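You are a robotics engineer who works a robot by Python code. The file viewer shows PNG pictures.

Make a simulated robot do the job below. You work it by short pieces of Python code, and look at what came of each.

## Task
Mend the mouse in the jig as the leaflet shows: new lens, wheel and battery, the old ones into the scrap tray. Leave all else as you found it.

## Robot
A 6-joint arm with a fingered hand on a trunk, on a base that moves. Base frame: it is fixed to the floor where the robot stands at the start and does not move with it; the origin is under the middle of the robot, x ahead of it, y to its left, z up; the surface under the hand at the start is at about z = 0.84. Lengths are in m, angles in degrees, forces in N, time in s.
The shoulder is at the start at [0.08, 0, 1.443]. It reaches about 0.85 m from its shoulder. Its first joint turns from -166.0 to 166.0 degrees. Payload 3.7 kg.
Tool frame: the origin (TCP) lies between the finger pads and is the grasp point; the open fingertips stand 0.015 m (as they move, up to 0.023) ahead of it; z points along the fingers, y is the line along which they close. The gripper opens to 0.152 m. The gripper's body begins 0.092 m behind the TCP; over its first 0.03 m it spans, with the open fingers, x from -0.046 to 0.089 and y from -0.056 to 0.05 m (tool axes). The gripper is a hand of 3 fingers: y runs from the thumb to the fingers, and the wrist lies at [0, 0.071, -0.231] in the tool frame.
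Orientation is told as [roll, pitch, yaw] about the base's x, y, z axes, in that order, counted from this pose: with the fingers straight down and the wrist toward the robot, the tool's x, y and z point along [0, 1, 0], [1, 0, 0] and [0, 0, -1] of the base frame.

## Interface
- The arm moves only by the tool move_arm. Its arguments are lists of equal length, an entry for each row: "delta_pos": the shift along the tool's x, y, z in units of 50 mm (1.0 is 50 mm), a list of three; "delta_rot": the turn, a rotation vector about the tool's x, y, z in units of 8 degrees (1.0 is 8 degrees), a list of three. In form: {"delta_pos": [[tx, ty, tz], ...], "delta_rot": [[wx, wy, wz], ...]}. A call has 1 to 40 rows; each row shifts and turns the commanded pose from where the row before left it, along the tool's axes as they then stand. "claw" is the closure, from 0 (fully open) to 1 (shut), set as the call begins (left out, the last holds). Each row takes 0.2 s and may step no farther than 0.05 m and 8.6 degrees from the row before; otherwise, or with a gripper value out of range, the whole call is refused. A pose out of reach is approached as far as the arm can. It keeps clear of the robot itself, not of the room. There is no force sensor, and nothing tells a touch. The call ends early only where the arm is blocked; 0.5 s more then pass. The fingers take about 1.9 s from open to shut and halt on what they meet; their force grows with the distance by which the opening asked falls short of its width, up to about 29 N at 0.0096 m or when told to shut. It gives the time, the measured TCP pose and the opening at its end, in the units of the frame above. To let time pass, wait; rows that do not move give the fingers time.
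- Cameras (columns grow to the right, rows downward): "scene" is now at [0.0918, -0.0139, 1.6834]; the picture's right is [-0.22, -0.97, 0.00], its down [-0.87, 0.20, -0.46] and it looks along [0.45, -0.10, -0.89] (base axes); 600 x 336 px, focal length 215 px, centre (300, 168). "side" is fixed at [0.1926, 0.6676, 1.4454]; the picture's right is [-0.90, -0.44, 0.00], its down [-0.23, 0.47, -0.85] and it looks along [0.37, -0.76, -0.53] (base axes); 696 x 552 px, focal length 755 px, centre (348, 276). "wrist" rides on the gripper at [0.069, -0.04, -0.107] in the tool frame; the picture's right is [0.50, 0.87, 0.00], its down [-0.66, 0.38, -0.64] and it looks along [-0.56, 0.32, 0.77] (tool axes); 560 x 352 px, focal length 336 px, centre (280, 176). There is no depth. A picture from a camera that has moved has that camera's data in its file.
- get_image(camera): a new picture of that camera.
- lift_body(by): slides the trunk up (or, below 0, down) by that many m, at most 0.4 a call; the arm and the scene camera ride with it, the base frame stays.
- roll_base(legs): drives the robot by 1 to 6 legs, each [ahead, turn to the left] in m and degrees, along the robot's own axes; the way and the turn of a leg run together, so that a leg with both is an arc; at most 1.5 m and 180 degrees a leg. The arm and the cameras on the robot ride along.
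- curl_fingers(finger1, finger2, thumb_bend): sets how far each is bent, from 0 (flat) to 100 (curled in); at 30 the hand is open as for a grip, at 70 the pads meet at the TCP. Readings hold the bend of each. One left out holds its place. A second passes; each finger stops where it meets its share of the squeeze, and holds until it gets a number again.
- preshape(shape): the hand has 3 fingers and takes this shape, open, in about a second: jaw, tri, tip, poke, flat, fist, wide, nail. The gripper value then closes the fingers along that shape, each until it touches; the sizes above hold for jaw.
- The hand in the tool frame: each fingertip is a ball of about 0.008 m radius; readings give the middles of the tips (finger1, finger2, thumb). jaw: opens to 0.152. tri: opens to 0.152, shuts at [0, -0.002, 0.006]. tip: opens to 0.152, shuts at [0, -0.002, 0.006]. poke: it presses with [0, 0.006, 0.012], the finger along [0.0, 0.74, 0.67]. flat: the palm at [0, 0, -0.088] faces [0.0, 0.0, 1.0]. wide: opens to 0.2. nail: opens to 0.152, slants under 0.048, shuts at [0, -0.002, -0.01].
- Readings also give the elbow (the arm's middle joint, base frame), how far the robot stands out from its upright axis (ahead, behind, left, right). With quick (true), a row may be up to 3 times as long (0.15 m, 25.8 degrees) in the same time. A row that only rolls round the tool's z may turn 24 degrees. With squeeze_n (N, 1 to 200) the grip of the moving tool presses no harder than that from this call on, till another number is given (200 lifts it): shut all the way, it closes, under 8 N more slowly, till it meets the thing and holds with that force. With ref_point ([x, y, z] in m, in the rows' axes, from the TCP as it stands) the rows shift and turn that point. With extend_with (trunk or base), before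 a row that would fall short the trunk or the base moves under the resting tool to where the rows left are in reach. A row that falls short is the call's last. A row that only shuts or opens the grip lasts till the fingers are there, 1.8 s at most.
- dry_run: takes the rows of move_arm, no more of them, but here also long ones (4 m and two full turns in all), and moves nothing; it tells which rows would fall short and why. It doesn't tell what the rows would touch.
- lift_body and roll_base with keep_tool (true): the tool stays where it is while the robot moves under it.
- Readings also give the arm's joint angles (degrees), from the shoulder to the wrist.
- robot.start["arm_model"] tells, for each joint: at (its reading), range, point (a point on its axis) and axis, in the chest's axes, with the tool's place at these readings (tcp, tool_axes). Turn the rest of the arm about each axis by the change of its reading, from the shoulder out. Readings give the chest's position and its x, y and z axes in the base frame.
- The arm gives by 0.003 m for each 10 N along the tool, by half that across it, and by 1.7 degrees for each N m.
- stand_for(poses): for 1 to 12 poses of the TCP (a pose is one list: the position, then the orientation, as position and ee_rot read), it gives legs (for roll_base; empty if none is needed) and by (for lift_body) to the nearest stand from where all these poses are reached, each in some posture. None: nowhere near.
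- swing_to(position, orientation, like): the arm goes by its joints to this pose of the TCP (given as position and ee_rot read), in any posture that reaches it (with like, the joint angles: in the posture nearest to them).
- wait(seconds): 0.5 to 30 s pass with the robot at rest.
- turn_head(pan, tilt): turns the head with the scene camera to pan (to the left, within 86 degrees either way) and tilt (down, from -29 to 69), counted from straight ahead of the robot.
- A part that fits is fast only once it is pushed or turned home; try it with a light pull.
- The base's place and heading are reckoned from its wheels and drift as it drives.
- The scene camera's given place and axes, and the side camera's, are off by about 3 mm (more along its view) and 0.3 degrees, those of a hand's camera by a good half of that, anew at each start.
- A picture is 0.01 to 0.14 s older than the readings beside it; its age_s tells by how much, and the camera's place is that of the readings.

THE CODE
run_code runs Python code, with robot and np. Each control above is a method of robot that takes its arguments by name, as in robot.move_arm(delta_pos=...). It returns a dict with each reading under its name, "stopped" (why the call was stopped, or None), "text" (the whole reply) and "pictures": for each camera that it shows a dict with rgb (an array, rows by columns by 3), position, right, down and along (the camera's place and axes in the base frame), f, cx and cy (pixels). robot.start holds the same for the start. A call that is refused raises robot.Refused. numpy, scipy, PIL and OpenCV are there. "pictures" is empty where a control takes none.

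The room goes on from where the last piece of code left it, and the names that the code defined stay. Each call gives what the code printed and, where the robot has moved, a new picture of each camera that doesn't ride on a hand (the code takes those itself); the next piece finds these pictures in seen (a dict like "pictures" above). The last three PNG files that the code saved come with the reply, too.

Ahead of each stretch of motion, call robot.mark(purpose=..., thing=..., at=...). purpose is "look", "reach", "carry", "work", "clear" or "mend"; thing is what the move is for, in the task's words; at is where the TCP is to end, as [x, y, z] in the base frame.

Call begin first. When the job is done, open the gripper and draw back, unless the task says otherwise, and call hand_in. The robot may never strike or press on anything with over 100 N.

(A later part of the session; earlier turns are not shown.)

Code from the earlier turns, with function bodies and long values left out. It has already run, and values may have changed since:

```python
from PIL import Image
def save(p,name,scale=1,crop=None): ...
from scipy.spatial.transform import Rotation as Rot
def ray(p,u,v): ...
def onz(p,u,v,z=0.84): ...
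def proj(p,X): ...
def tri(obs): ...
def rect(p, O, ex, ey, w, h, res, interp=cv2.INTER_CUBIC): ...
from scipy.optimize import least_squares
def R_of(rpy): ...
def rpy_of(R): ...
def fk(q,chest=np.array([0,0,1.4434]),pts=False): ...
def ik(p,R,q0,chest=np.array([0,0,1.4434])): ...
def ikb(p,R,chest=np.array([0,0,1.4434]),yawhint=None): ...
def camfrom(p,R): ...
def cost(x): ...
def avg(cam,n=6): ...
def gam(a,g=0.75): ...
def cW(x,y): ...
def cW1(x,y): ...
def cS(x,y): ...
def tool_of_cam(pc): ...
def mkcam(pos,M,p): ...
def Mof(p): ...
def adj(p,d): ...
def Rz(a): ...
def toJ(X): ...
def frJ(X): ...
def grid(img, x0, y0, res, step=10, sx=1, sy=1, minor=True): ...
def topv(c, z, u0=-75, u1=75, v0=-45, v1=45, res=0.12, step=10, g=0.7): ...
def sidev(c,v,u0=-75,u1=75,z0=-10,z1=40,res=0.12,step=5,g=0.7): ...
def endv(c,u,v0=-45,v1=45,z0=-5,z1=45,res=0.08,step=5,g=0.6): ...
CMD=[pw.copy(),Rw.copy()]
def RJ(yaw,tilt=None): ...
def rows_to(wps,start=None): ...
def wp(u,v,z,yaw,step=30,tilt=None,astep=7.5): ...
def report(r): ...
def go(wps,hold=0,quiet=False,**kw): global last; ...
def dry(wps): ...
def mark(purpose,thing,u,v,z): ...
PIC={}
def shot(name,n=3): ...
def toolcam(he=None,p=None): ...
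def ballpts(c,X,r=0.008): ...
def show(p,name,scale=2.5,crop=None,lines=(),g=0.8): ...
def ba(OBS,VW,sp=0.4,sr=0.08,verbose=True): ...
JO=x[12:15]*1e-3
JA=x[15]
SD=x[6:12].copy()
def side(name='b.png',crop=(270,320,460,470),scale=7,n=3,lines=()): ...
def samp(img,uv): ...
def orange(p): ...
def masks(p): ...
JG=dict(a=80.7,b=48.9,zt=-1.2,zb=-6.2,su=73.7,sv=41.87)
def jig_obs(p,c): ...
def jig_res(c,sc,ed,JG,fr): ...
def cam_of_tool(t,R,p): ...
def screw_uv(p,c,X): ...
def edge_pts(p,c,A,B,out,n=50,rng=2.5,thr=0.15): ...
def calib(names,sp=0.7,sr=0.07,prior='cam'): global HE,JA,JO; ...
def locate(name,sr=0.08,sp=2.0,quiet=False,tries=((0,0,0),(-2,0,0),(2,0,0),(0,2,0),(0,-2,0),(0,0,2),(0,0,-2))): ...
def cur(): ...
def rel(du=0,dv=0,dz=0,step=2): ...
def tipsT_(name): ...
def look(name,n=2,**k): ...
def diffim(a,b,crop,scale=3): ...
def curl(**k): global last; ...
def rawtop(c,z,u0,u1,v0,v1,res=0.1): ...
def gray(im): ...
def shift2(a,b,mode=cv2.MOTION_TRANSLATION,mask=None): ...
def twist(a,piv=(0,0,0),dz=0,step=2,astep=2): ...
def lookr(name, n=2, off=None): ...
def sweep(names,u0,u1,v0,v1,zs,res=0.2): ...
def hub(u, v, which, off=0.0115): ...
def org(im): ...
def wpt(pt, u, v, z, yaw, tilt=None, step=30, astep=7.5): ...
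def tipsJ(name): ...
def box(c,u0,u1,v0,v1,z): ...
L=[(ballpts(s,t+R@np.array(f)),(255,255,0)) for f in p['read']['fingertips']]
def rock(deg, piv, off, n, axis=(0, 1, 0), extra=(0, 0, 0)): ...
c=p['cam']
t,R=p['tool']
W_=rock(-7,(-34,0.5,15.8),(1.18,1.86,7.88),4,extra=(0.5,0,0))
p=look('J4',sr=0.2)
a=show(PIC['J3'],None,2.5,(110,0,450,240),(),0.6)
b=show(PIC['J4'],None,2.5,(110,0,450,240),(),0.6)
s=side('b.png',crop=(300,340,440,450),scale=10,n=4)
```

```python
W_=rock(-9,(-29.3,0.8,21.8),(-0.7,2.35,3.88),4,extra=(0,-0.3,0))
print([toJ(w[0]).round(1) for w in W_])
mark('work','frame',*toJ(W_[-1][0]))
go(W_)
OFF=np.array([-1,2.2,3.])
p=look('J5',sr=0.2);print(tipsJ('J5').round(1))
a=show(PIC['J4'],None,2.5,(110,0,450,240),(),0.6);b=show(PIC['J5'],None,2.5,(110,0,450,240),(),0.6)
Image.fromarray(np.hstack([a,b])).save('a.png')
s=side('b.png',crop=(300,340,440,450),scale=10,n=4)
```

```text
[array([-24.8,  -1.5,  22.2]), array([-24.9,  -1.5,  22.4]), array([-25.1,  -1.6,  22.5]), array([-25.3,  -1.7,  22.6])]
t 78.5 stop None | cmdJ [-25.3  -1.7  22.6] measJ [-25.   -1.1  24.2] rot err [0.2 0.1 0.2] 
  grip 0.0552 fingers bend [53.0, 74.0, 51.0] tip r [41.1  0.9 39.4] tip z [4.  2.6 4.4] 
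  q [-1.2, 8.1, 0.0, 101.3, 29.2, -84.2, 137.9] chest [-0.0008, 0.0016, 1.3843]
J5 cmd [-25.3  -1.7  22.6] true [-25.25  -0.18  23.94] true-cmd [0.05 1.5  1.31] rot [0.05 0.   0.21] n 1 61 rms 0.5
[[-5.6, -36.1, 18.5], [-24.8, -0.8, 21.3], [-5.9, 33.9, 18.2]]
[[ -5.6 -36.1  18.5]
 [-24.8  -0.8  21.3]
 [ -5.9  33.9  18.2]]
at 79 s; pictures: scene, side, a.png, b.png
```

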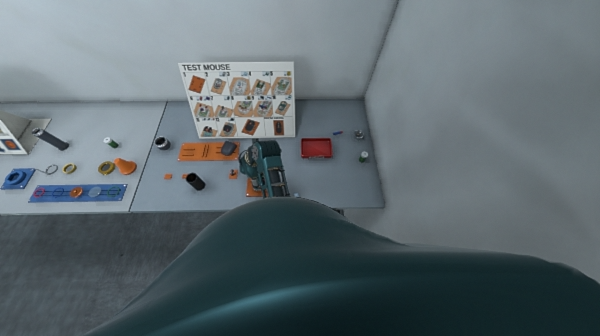

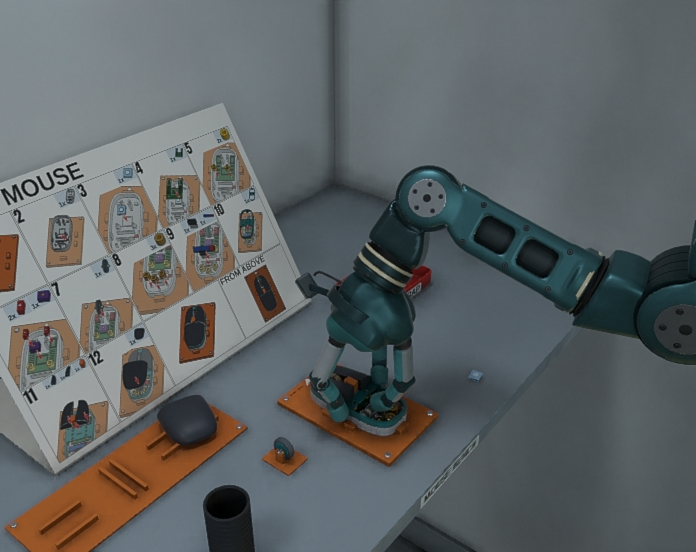

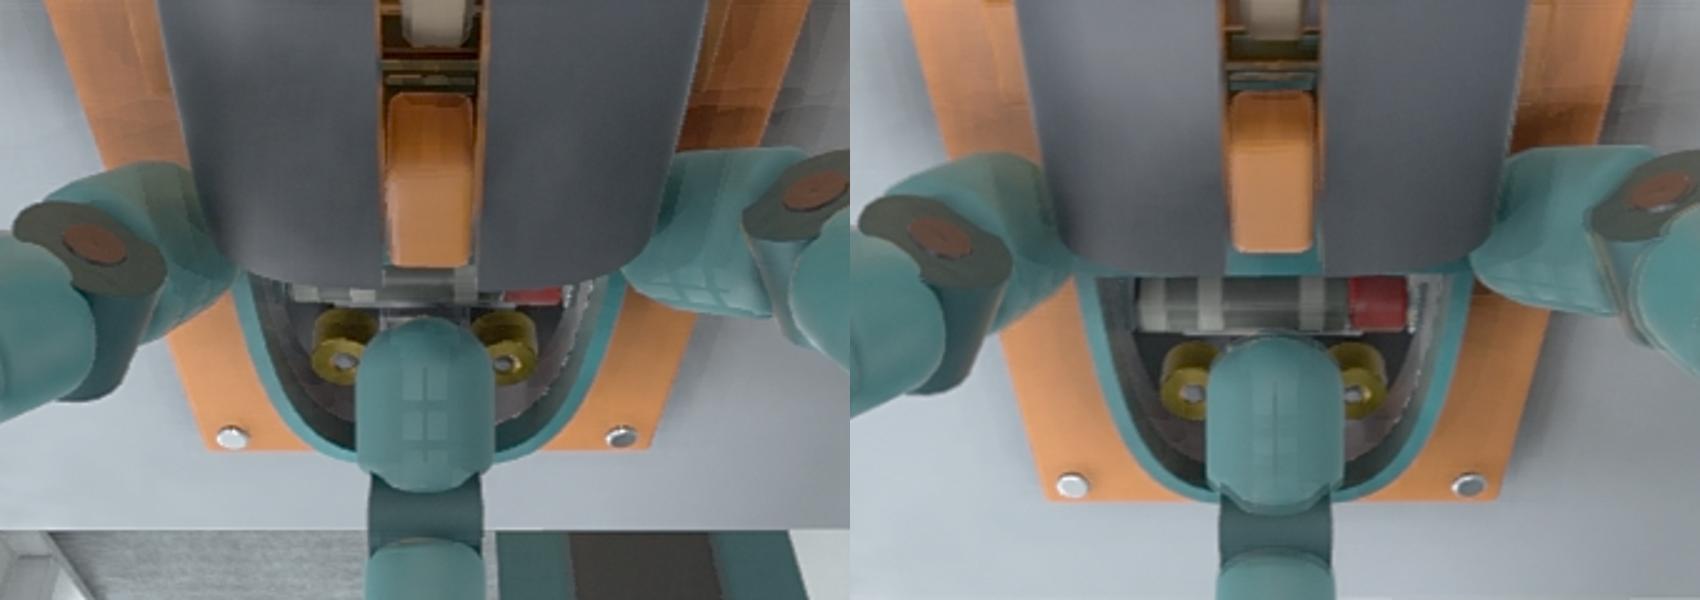

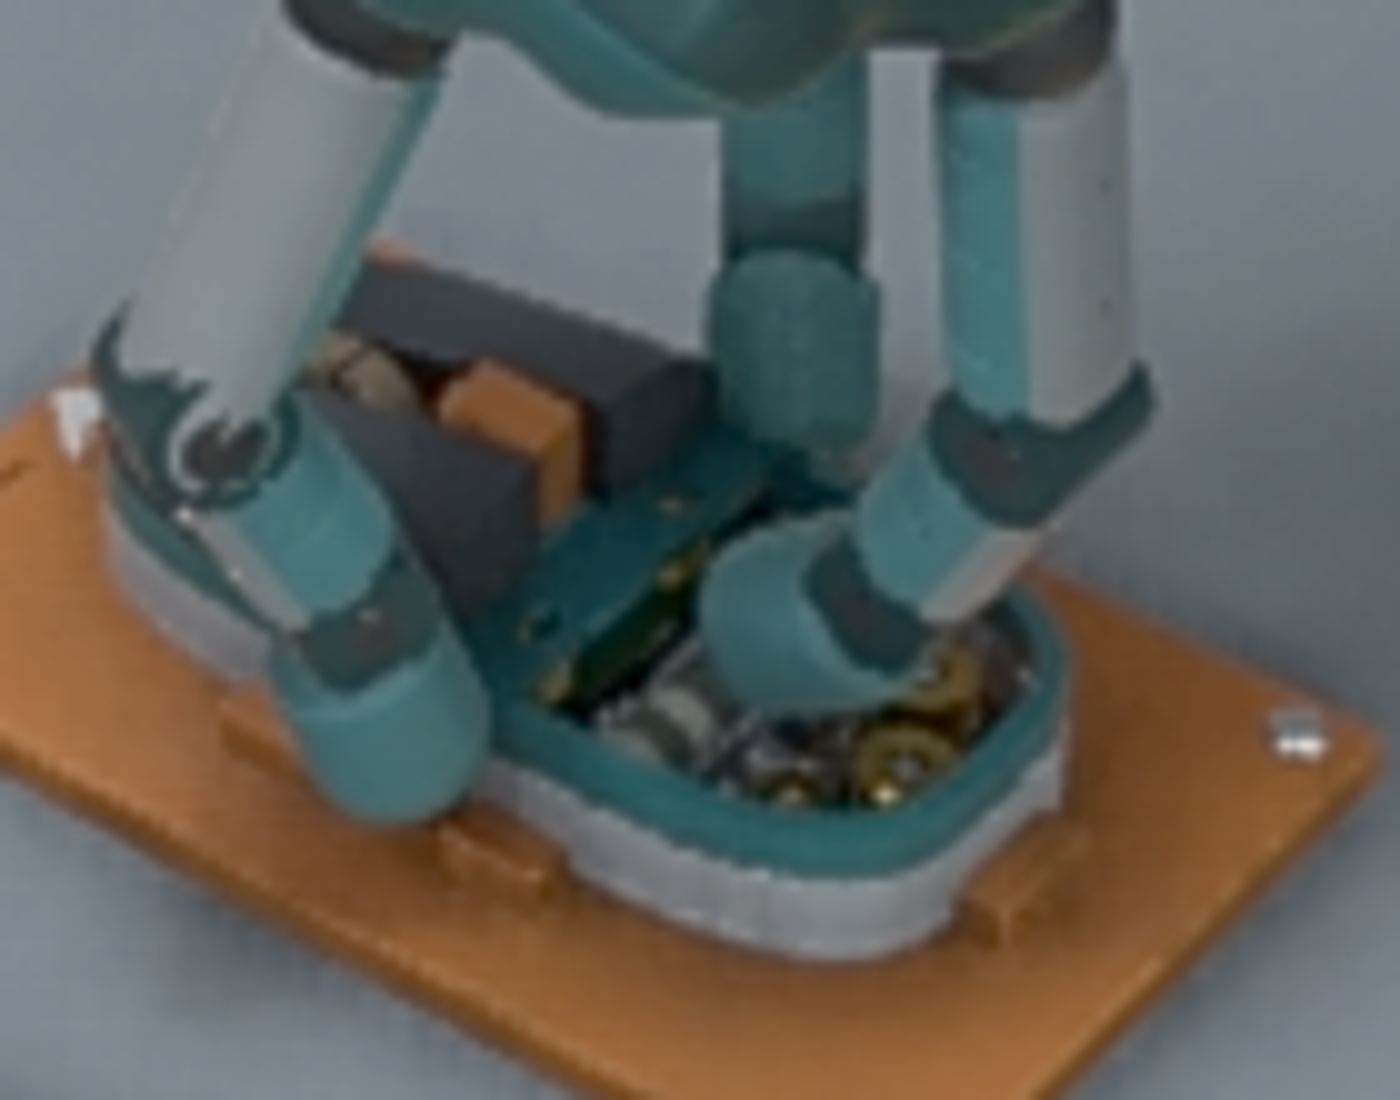

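```python
s=adj(avg('side',6),SD)
im=topv(s,2,60,190,90,420,0.3,20,0.7)
Image.fromarray(im).save('a.png')
show(s,'b.png',4.5,(0,110,320,470),(),0.9)
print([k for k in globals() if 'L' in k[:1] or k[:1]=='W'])
```

```text
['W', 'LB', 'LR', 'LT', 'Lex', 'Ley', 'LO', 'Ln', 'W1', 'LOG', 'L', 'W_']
at 79 s; pictures: a.png, b.png
```

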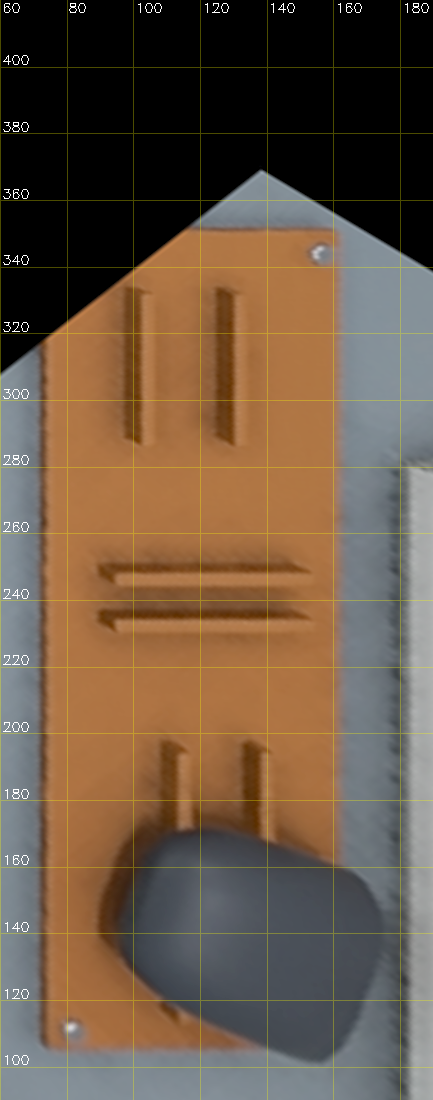

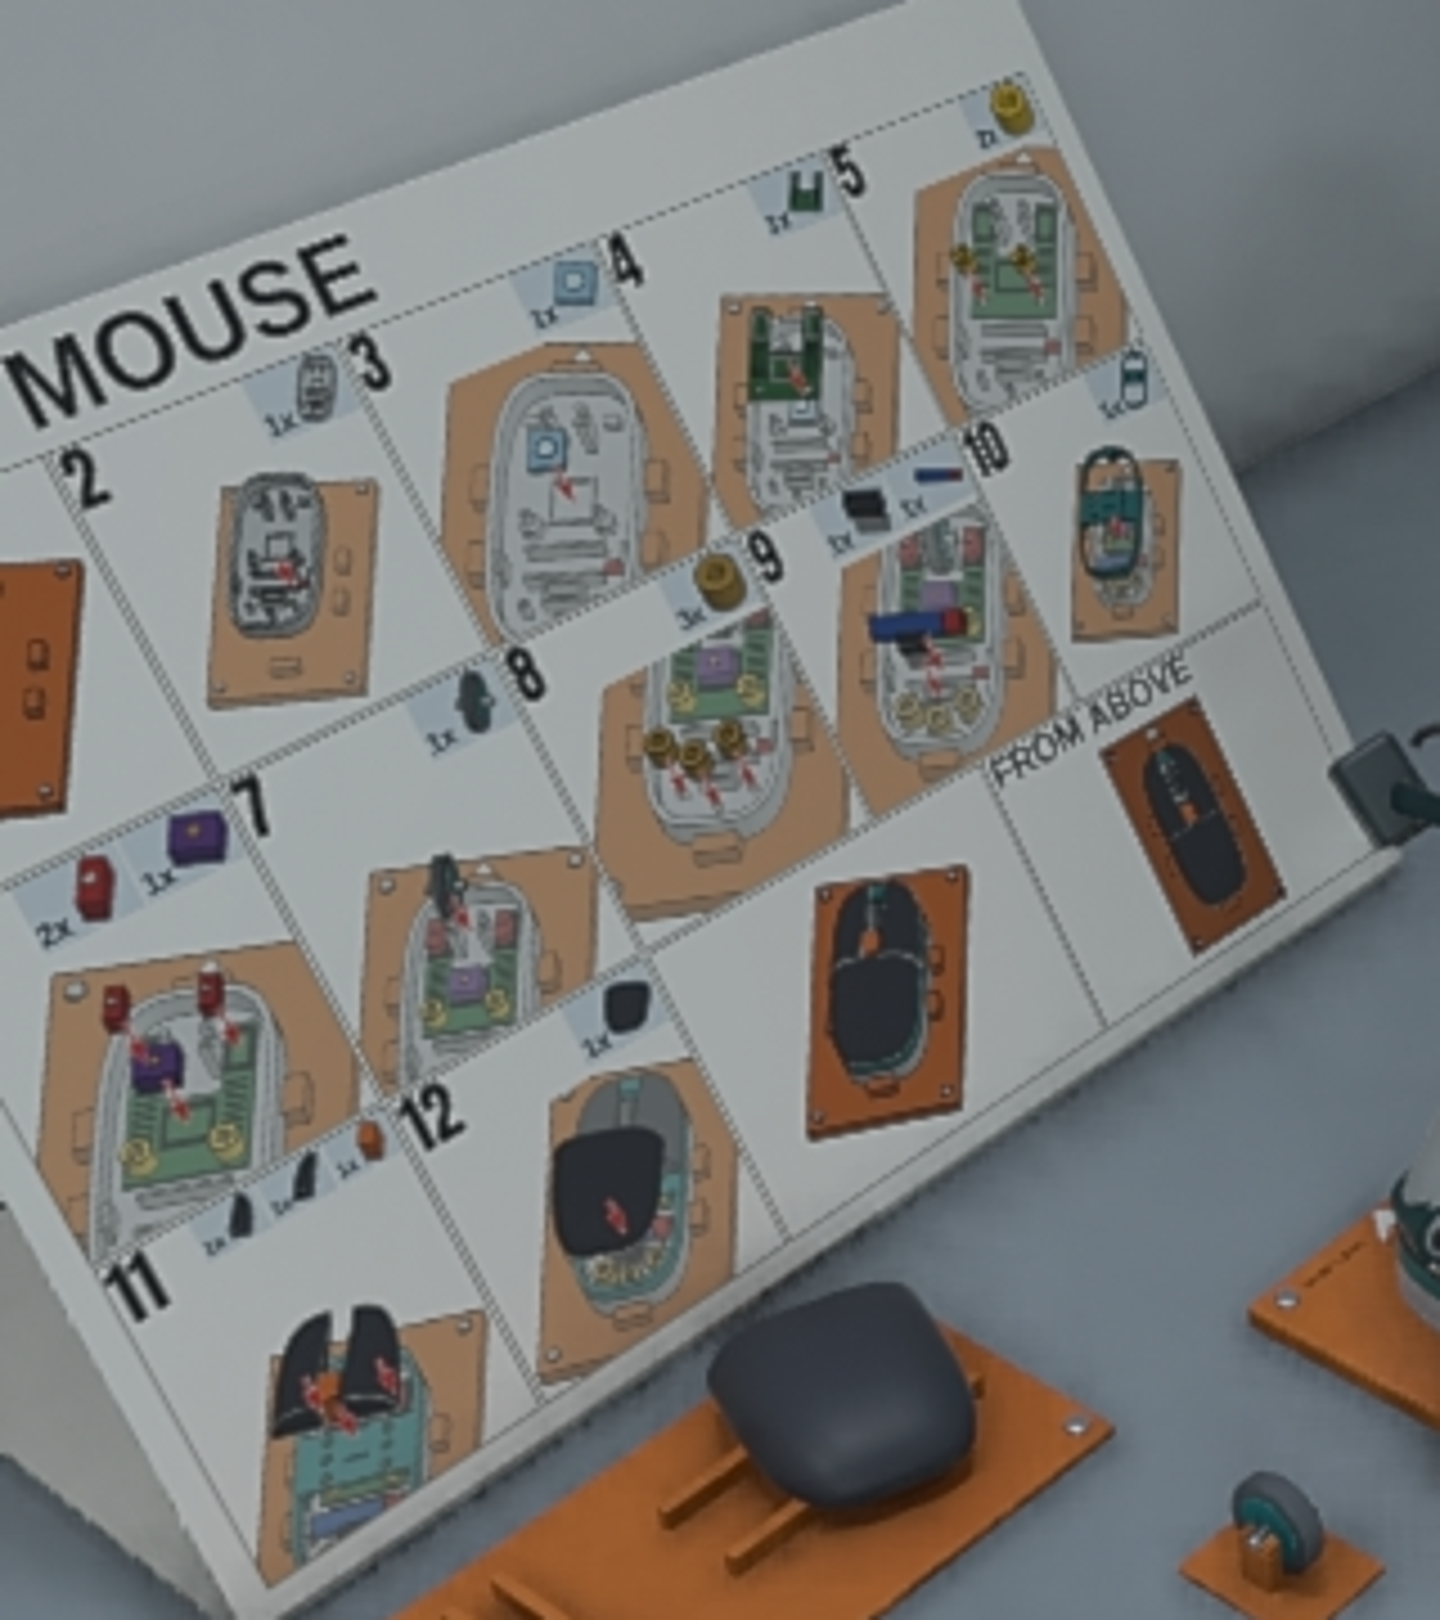

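```python
mark('work','frame',-24.4,-1.5,30)
curl(finger2=78)
OFF=np.array([-0.3,1.5,0.3])
p=look('J6',sr=0.2);print(tipsJ('J6').round(1))
go([rel(0.8,0.1,2.5,2.5),rel(0.8,0.1,7.5,2.5)])
OFF=np.array([-0.8,1.5,-1.])
p=look('J7',sr=0.2);print(tipsJ('J7').round(1))
a=show(PIC['J6'],None,2.5,(110,0,450,240),(),0.6);b=show(PIC['J7'],None,2.5,(110,0,450,240),(),0.6)
Image.fromarray(np.hstack([a,b])).save('a.png')
s=side('b.png',crop=(300,340,440,450),scale=10,n=4)
```

```text
t 80.0 stop None | cmdJ [-25.3  -1.7  22.6] measJ [-25.   -0.   22.2] rot err [ 0.4 -0.2  0.2] 
  grip 0.0546 fingers bend [52.0, 75.0, 52.0] tip r [43.3  0.2 38.4] tip z [ 4.9 -2.5  3.7] 
  q [-1.2, 8.0, 0.0, 101.2, 29.3, -83.7, 137.8] chest [0.0001, 0.0007, 1.3848]
J6 cmd [-25.3  -1.7  22.6] true [-25.58   1.58  21.8 ] true-cmd [-0.28  3.26 -0.83] rot [0.32 0.05 0.12] n 1 59 rms 0.42
[[-3.9, -35.6, 15.2], [-25.6, 1.4, 24.3], [-6.9, 35.0, 17.0]]
[[ -3.9 -35.6  15.2]
 [-25.6   1.4  24.3]
 [ -6.9  35.   17. ]]
t 81.6 stop None | cmdJ [-24.5  -1.6  30.1] measJ [-24.3   1.2  28.8] rot err [0.4 0.1 0.2] 
  grip 0.0546 fingers bend [52.0, 75.0, 52.0] tip r [43.8  0.2 36.8] tip z [ 3.7 -2.5  2.1] 
  q [-1.2, 8.4, 0.0, 102.2, 29.3, -85.0, 138.5] chest [-0.0001, 0.0005, 1.3848]
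J7 cmd [-24.5  -1.6  30.1] true [-25.63   1.91  28.52] true-cmd [-1.13  3.49 -1.6 ] rot [0.2  0.15 0.15] n 1 57 rms 0.48
[[-3.9, -35.9, 23.1], [-25.6, 1.8, 31.0], [-7.6, 33.9, 25.2]]
[[ -3.9 -35.9  23.1]
 [-25.6   1.8  31. ]
 [ -7.6  33.9  25.2]]
at 82 s; pictures: scene, side, a.png, b.png
```

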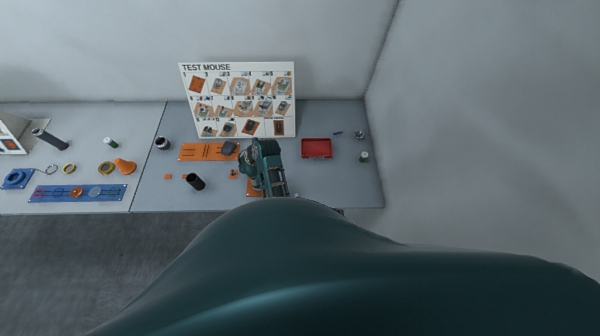

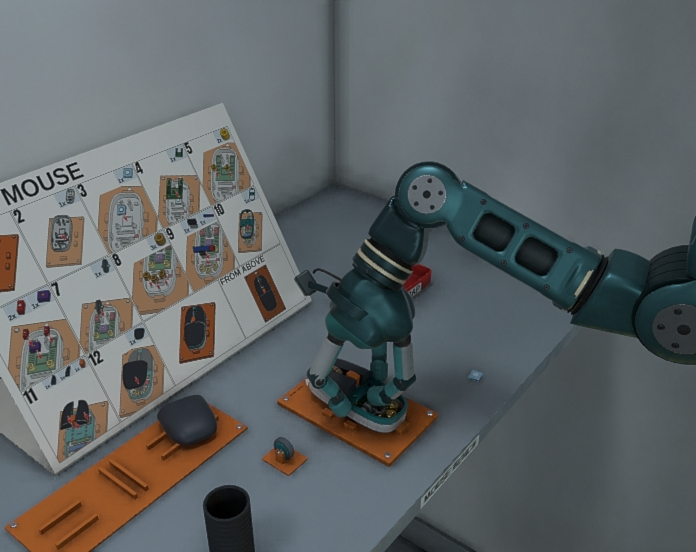

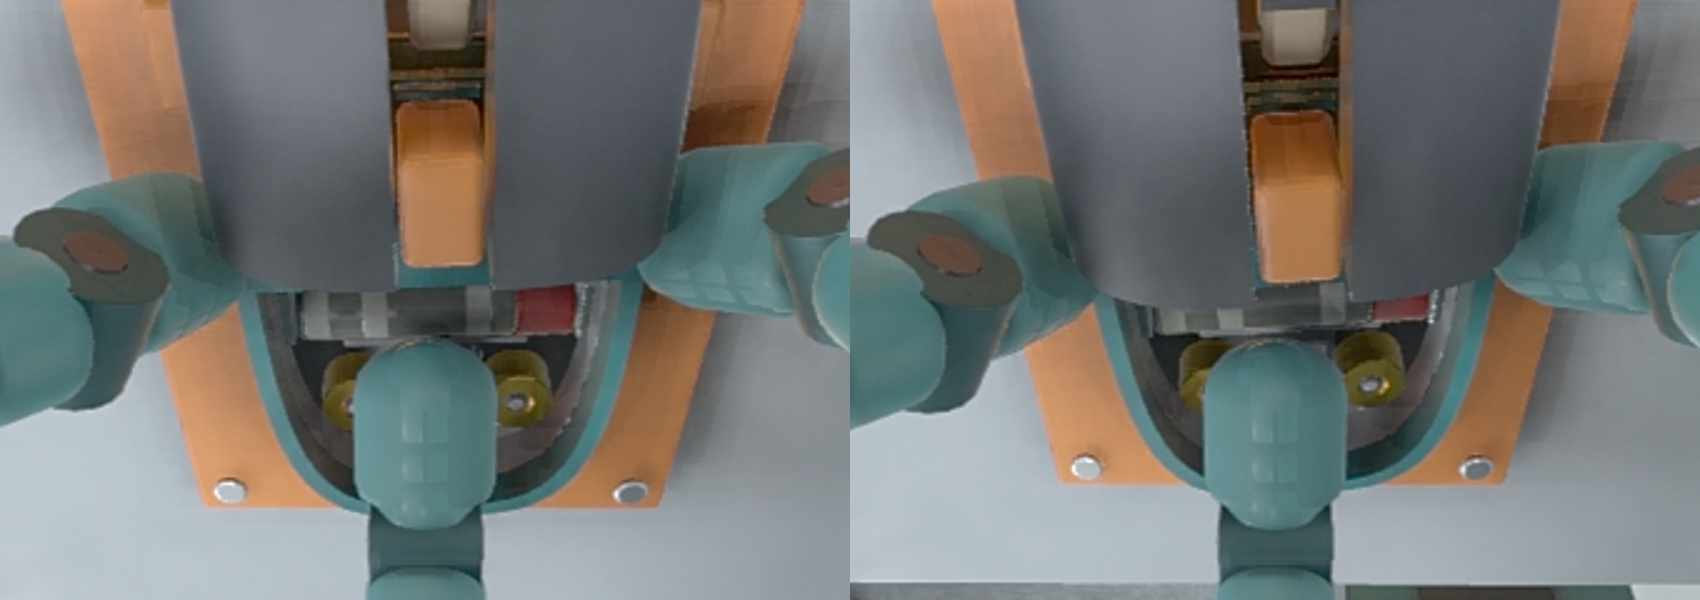

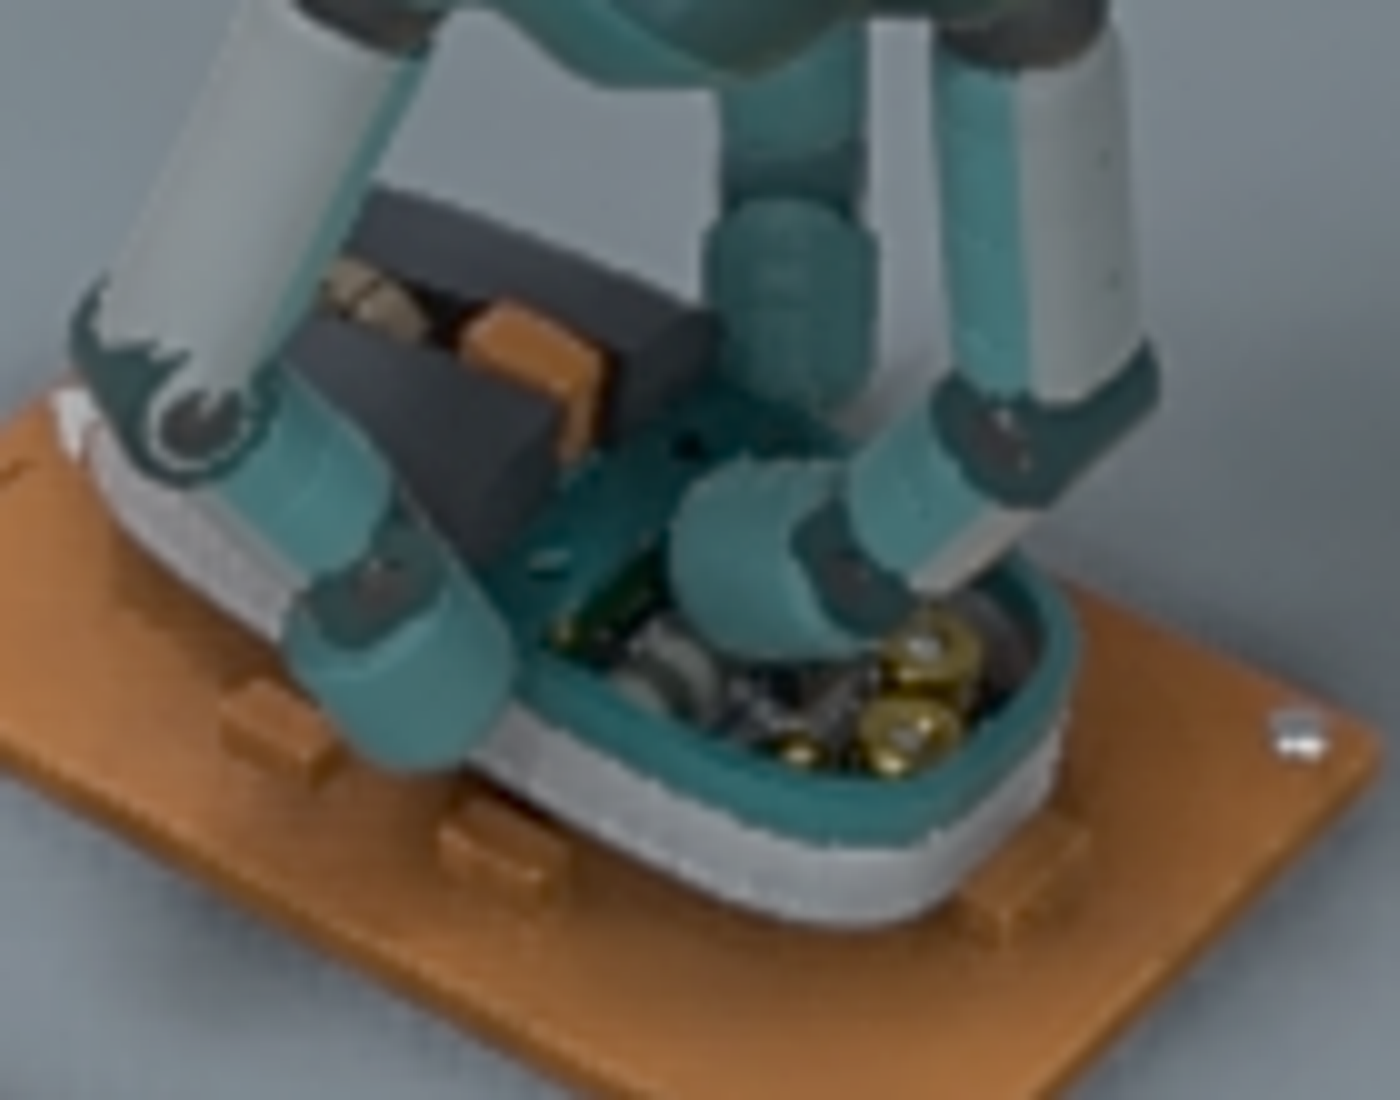

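```python
PIC['sJ7']=adj(avg('side',8),SD)
p=avg('wrist',4);PIC['J7']['rgb']=p['rgb']
print(JG)
def sup(z,a=60,b=29.2,n=None,t0=0,t1=360,N=200):
    n=n or 2.9
    t=np.radians(np.linspace(t0,t1,N));return np.c_[a*np.sign(np.cos(t))*abs(np.cos(t))**(2/n),b*np.sign(np.sin(t))*abs(np.sin(t))**(2/n),np.full(N,z)]
c=PIC['J1']['cam']
L=[(proj(c,frJ(sup(17.7,n=n)+[0.5,0.3,0])),col) for n,col in ((2.9,(255,255,0)),(3.4,(255,0,255)))]
show(PIC['J1'],'a.png',4.5,(140,0,420,220),L,0.6)
show(PIC['J7'],'b.png',4.5,(140,0,420,220),(),0.6)
s=PIC['sJ1']
L=[(proj(s,frJ(sup(z,n=3.4)+[0.5,0.3,0])),(255,255,0)) for z in (17.7,11.2,-0.8)]
a=show(s,None,7,(300,350,420,445),L,0.6);b=show(PIC['sJ7'],None,7,(300,350,420,445),L,0.6)
Image.fromarray(np.hstack([a,b])).save('c.png')
```

```text
{'a': np.float64(82.00144202258578), 'b': np.float64(49.95254157009376), 'zt': np.float64(-2.606938862984158), 'zb': np.float64(-7.282164218602557), 'su': np.float64(74.27352189358983), 'sv': np.float64(42.146063914885325)}
at 82 s; pictures: a.png, b.png, c.png
```

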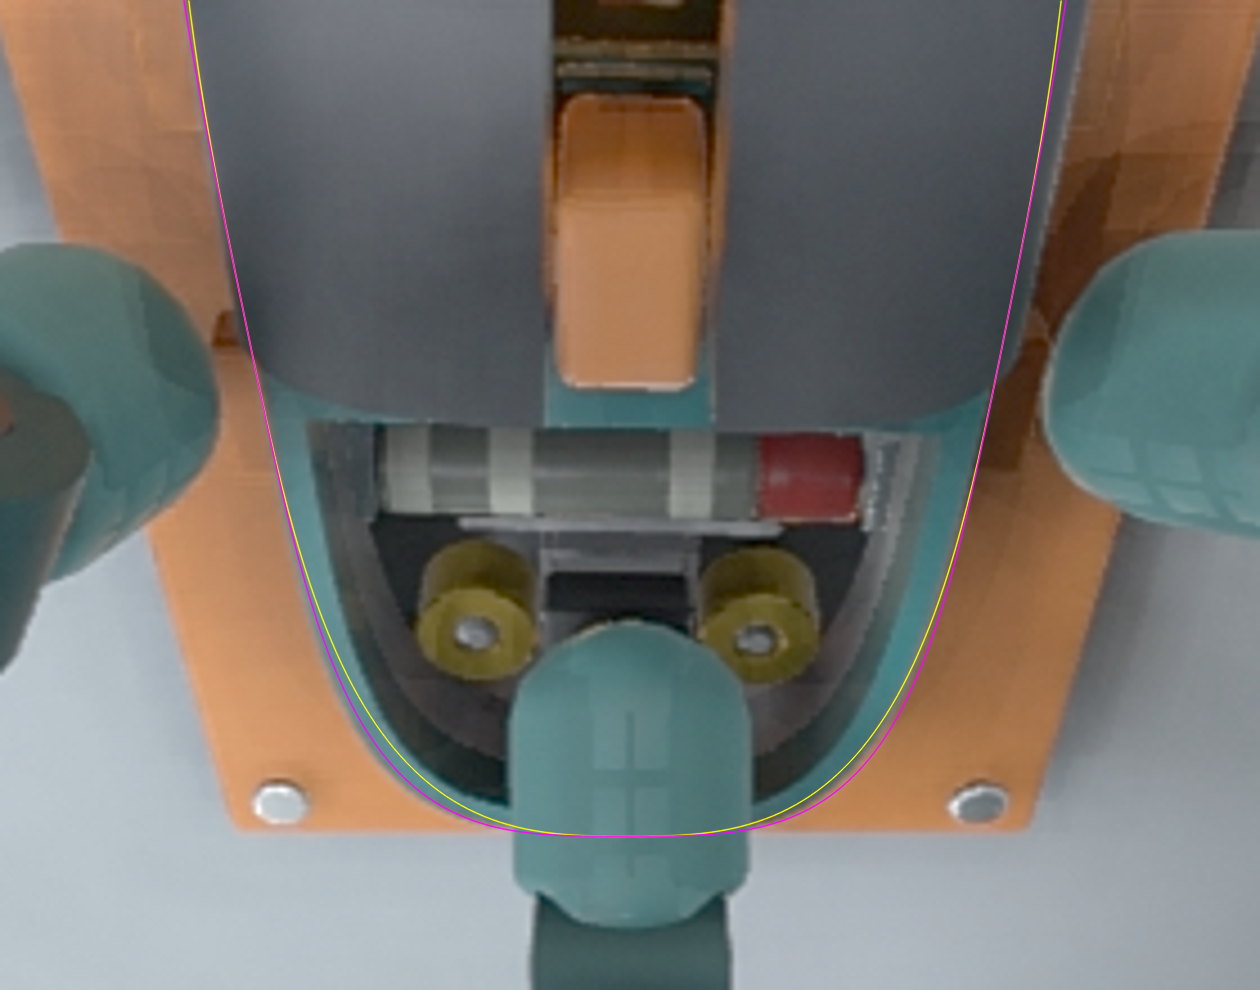

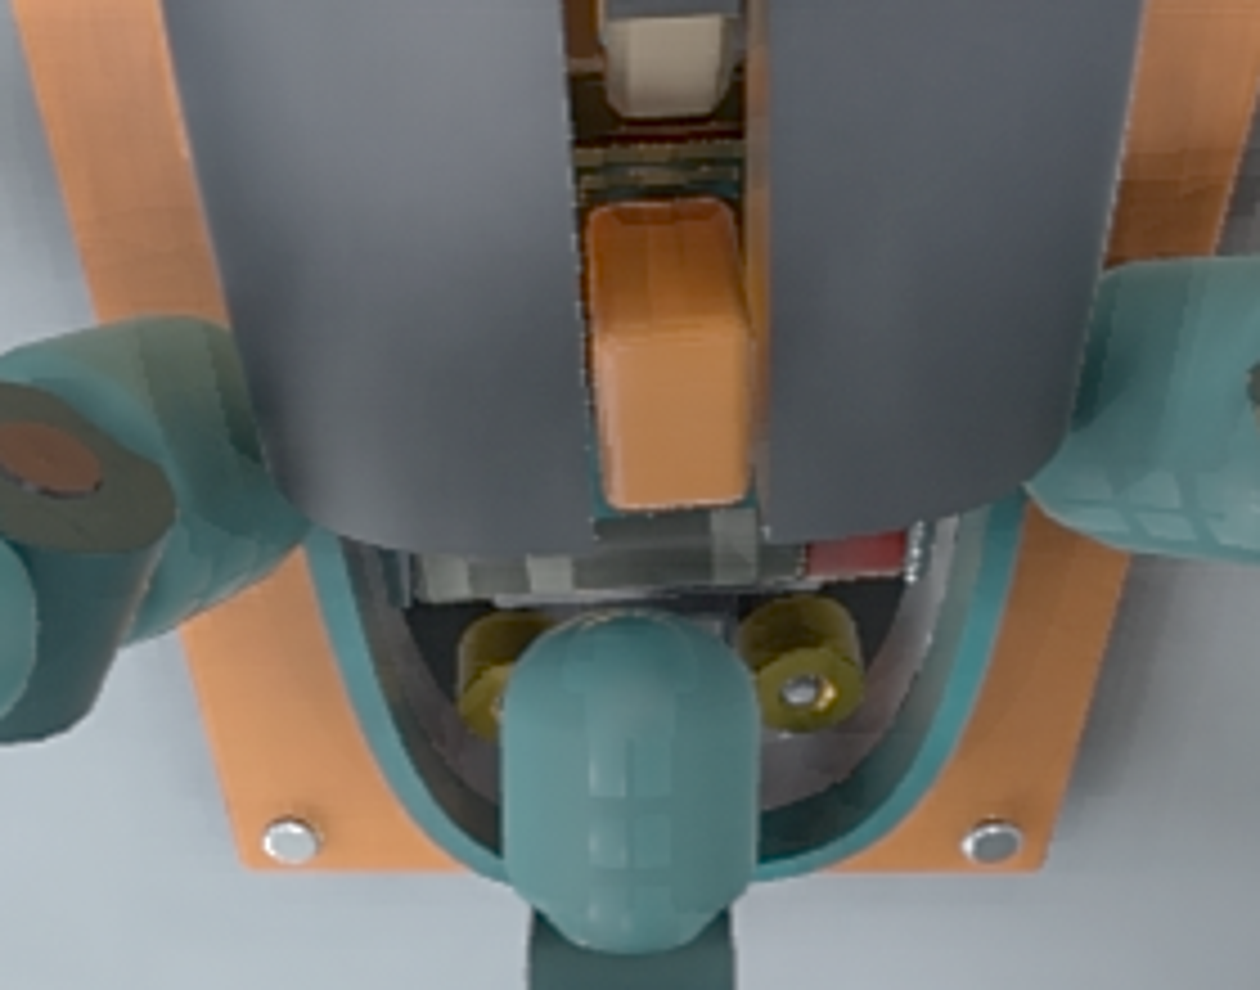

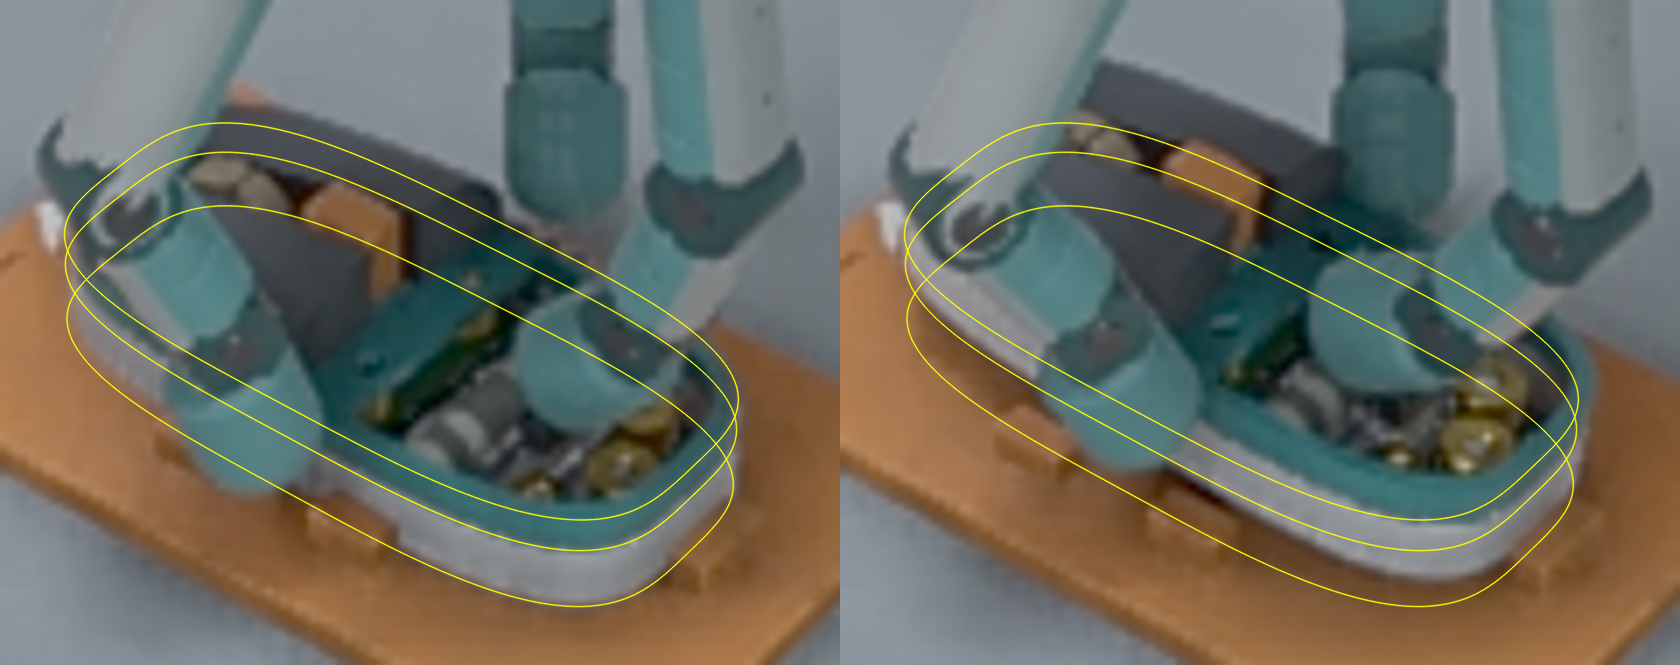

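```python
def px(q,scale,org): return np.array(q,float)/scale+np.array(org,float)
def atz(c,uv,z): return toJ(onz(c,uv[0],uv[1],JO[2]+z*1e-3))
def xf(x,P,c0=(0,0,0)): return Rot.from_rotvec(np.radians(x[3:6])).apply(np.asarray(P,float)-c0)+c0+x[:3]
def posefit(obs,c0=(0,0,0),prior=None):
    # obs: (cam, point J (reference), pixel, weight)
    f=lambda x:np.concatenate([(proj(c,frJ(xf(x,P,c0)))-uv)*w for c,P,uv,w in obs]+([] if prior is None else [x/np.array(prior)]))
    s=least_squares(f,np.zeros(6),loss='soft_l1');J=s.jac;cov=np.linalg.inv(J.T@J)*max(np.mean(s.fun**2),0.1)
    print('pose',s.x.round(2),'+-',np.sqrt(np.diag(cov)).round(2),'rms',np.sqrt(np.mean(s.fun**2)).round(2));return s.x
c1=PIC['J1']['cam'];c7=PIC['J7']['cam'];obs=[]
for a,b,z in [((756,640),(800,690),11),((563,385),(606,505),33),((698,387),(745,500),33),((546,424),(593,545),34.5),((714,428),(767,538),34.5),((418,632),(458,692),9),((820,635),(864,684),9),((760,517),(808,578),11),((866,528),(912,582),11),((372,520),(408,602),11)]:
    P=atz(c1,px(a,4.5,(140,0)),z);obs.append((c7,P,px(b,4.5,(140,0)),1))
s1=PIC['sJ1'];s7=PIC['sJ7']
for a,b,z in [((370,362),(385,322),17.7),((620,465),(638,440),11),((375,410),(400,373),12),((375,235),(398,195),33),((538,490),(560,458),11),((235,105),(262,58),28)]:
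    P=atz(s1,px(a,7,(300,350)),z);obs.append((s7,P,px(b,7,(300,350)),1))
x=posefit(obs)
L=[(proj(s7,frJ(xf(x,sup(z,n=3.2)+[0.5,0.3,0]))),(255,255,0)) for z in (17.7,11.2,-0.8)]
a=show(s7,None,9,(300,340,420,445),L,0.6)
L=[(proj(c7,frJ(xf(x,sup(17.7,n=3.2)+[0.5,0.3,0]))),(255,255,0))]
b=show(PIC['J7'],None,4.3,(170,0,390,220),L,0.6)
Image.fromarray(np.hstack([a[:945],b[:945]])).save('a.png')
print(xf(x,[[-60,0,-0.8],[60,0,-0.8],[-20,-29,-0.8],[20,-29,-0.8],[-20,29,-0.8],[20,29,-0.8]]).round(1))
```

```text
pose [ 0.37 -1.03  7.75  1.49 -6.02  2.36] +- [0.27 0.23 0.33 0.42 0.27 0.31] rms 0.73
[[-59.2  -3.4   0.6]
 [ 60.1   1.4  13.3]
 [-18.2 -30.8   4.2]
 [ 21.6 -29.2   8.4]
 [-20.6  27.2   5.5]
 [ 19.1  28.8   9.7]]
at 82 s; pictures: none, as the robot has not moved
```

```python
ref=org(rawtop(PIC['A2']['cam'],33,-3,12,-8,8))
for k in ['I5','J0','J1','J2','J4','J5','J6']:
    try:
        M,cc=shift2(ref,org(rawtop(PIC[k]['cam'],33,-3,12,-8,8)));print(k,'du %.2f dv %.2f cc %.3f'%(M[0,2]*.1,-M[1,2]*.1,cc))
    except Exception as e: print(k,'fail')
def moveobj(x,target,off,c0=(0,0,0),step=4,frac=1.0):
    # hand pose (cmd) that takes a held thing from pose x to pose target (both relative to its reference)
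    Ra=Rot.from_rotvec(np.radians(x[3:6]));Rb=Rot.from_rotvec(np.radians(target[3:6]));Q=(Rb*Ra.inv())
    t=toJ(CMD[0])+off;c0=np.array(c0,float)
    t2=Q.apply(t-c0-x[:3])+c0+np.array(target[:3])-off
    return (frJ(t2),Rz(JA)@Q.as_matrix()@Rz(JA).T@CMD[1],step,3)
off=PIC['J7']['off'][:3]
w=moveobj(x,np.array([-0.3,0,15,0,0,0]),off)
print(toJ(w[0]))
mark('mend','base',*toJ(w[0]))
go([w])
OFF=np.array([-1,2.5,-1.3])
p=look('J8',n=3,sr=0.2);PIC['sJ8']=s8=adj(avg('side',8),SD)
x8=np.array([-0.3,0,15,0,0,0])
L=[(proj(s8,frJ(xf(x8,sup(z,n=3.2)+[0.5,0.3,0]))),(255,255,0)) for z in (17.7,11.2,-0.8)]
show(s8,'b.png',7,(300,330,420,445),L,0.6)
L=[(proj(p['cam'],frJ(xf(x8,sup(17.7,n=3.2)+[0.5,0.3,0]))),(255,255,0))]
show(p,'a.png',4.5,(140,0,420,220),L,0.6)
```

```text
I5 du 1.19 dv -0.15 cc 0.969
J0 du 1.49 dv -0.41 cc 0.943
J1 du 2.11 dv -0.17 cc 0.937
J2 du 2.04 dv -0.39 cc 0.926
J4 du 1.47 dv -0.58 cc 0.956
J5 du 0.89 dv -0.55 cc 0.941
J6 du -0.02 dv -1.37 cc 0.945
[-22.7046   1.0477  39.8845]
t 82.7 stop None | cmdJ [-22.7   1.   39.9] measJ [-22.8  -0.1  39.6] rot err [0.2 0.1 0. ] 
  grip 0.0511 fingers bend [56.0, 75.0, 56.0] tip r [34.7  0.2 42.6] tip z [ 7.8 -2.5  9.3] 
  q [-1.6, 13.0, 0.0, 98.6, 27.7, -90.4, 144.3] chest [-0.0005, -0.0004, 1.3847]
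J8 cmd [-22.7   1.   39.9] true [-23.41   1.76  39.47] true-cmd [-0.7   0.71 -0.41] rot [0.01 0.12 0.14] n 1 54 rms 0.46
[[-8.7, -29.0, 29.6], [-23.2, 1.7, 42.0], [-2.5, 37.4, 25.5]]
at 84 s; pictures: scene, side, b.png, a.png
```

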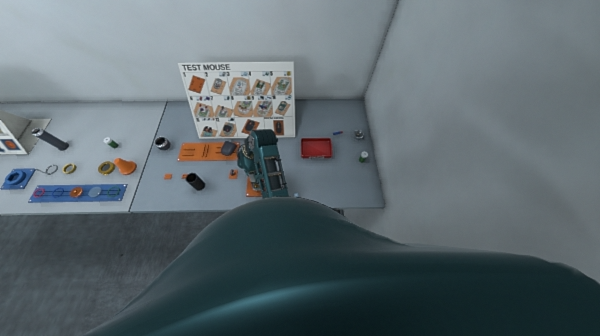

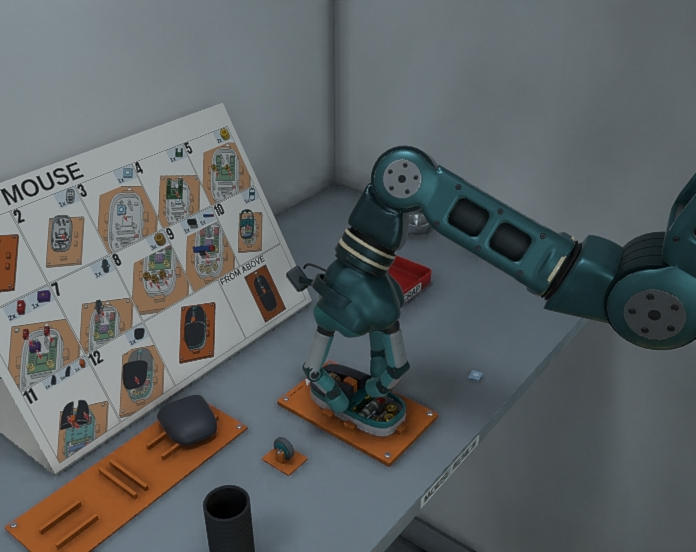

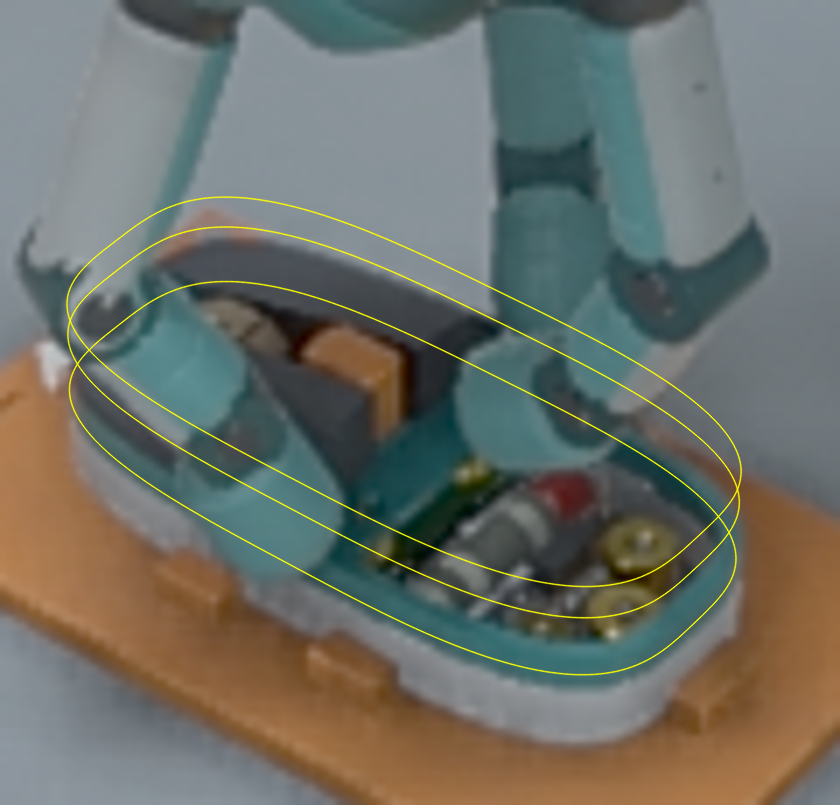

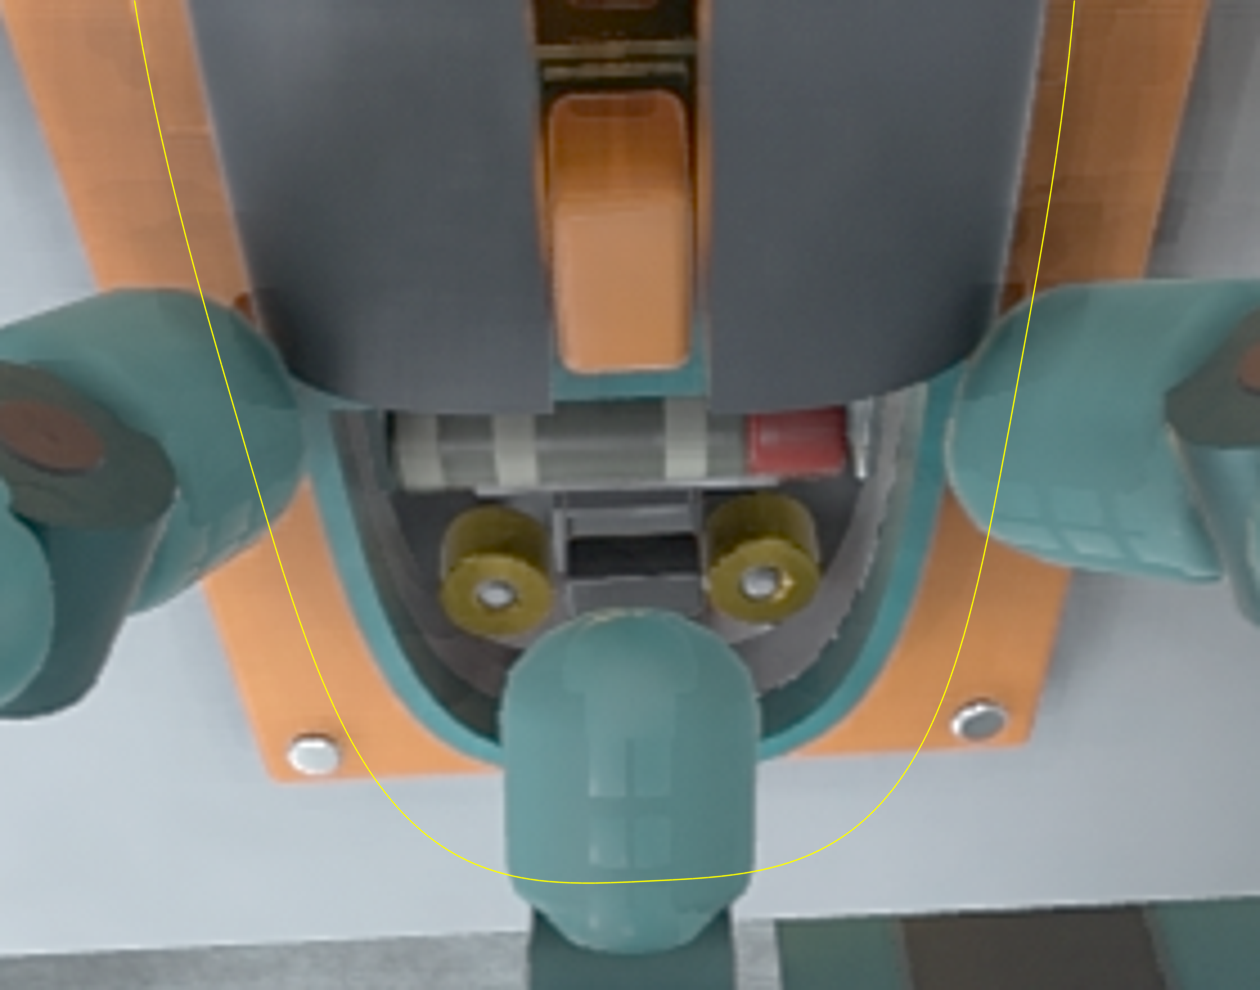

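```python
r=robot.get_image(camera='wrist');print(r['text'])
p=PIC['J8'];c8=p['cam'];obs=[]
for a,b,z in [((756,640),(760,580),11),((474,633),(495,594),11),((563,385),(563,370),33),((698,387),(690,366),33),((546,424),(552,412),34.5),((714,428),(711,408),34.5),((418,632),(441,595),9),((820,635),(820,578),9),((760,517),(750,474),11)]:
    P=atz(c1,px(a,4.5,(140,0)),z);obs.append((c8,P,px(b,4.5,(140,0)),1))
x=posefit(obs,prior=[5,5,1,1,1,5])
s8=adj(avg('side',8),SD)
L=[(proj(s8,frJ(sup(z,n=3.2)+[0.5,0.3,0])),(255,255,0)) for z in (17.7,11.2,-0.8)]
a=show(s8,None,7,(300,350,420,445),L,0.6);b=show(PIC['sJ1'],None,7,(300,350,420,445),L,0.6)
Image.fromarray(np.hstack([a,b])).save('c.png')
```

```text
taken
pose [-0.88  0.15 -0.09  0.09 -0.01  0.4 ] +- [0.38 0.18 0.44 0.31 0.21 0.23] rms 0.53
at 84 s; pictures: c.png
```

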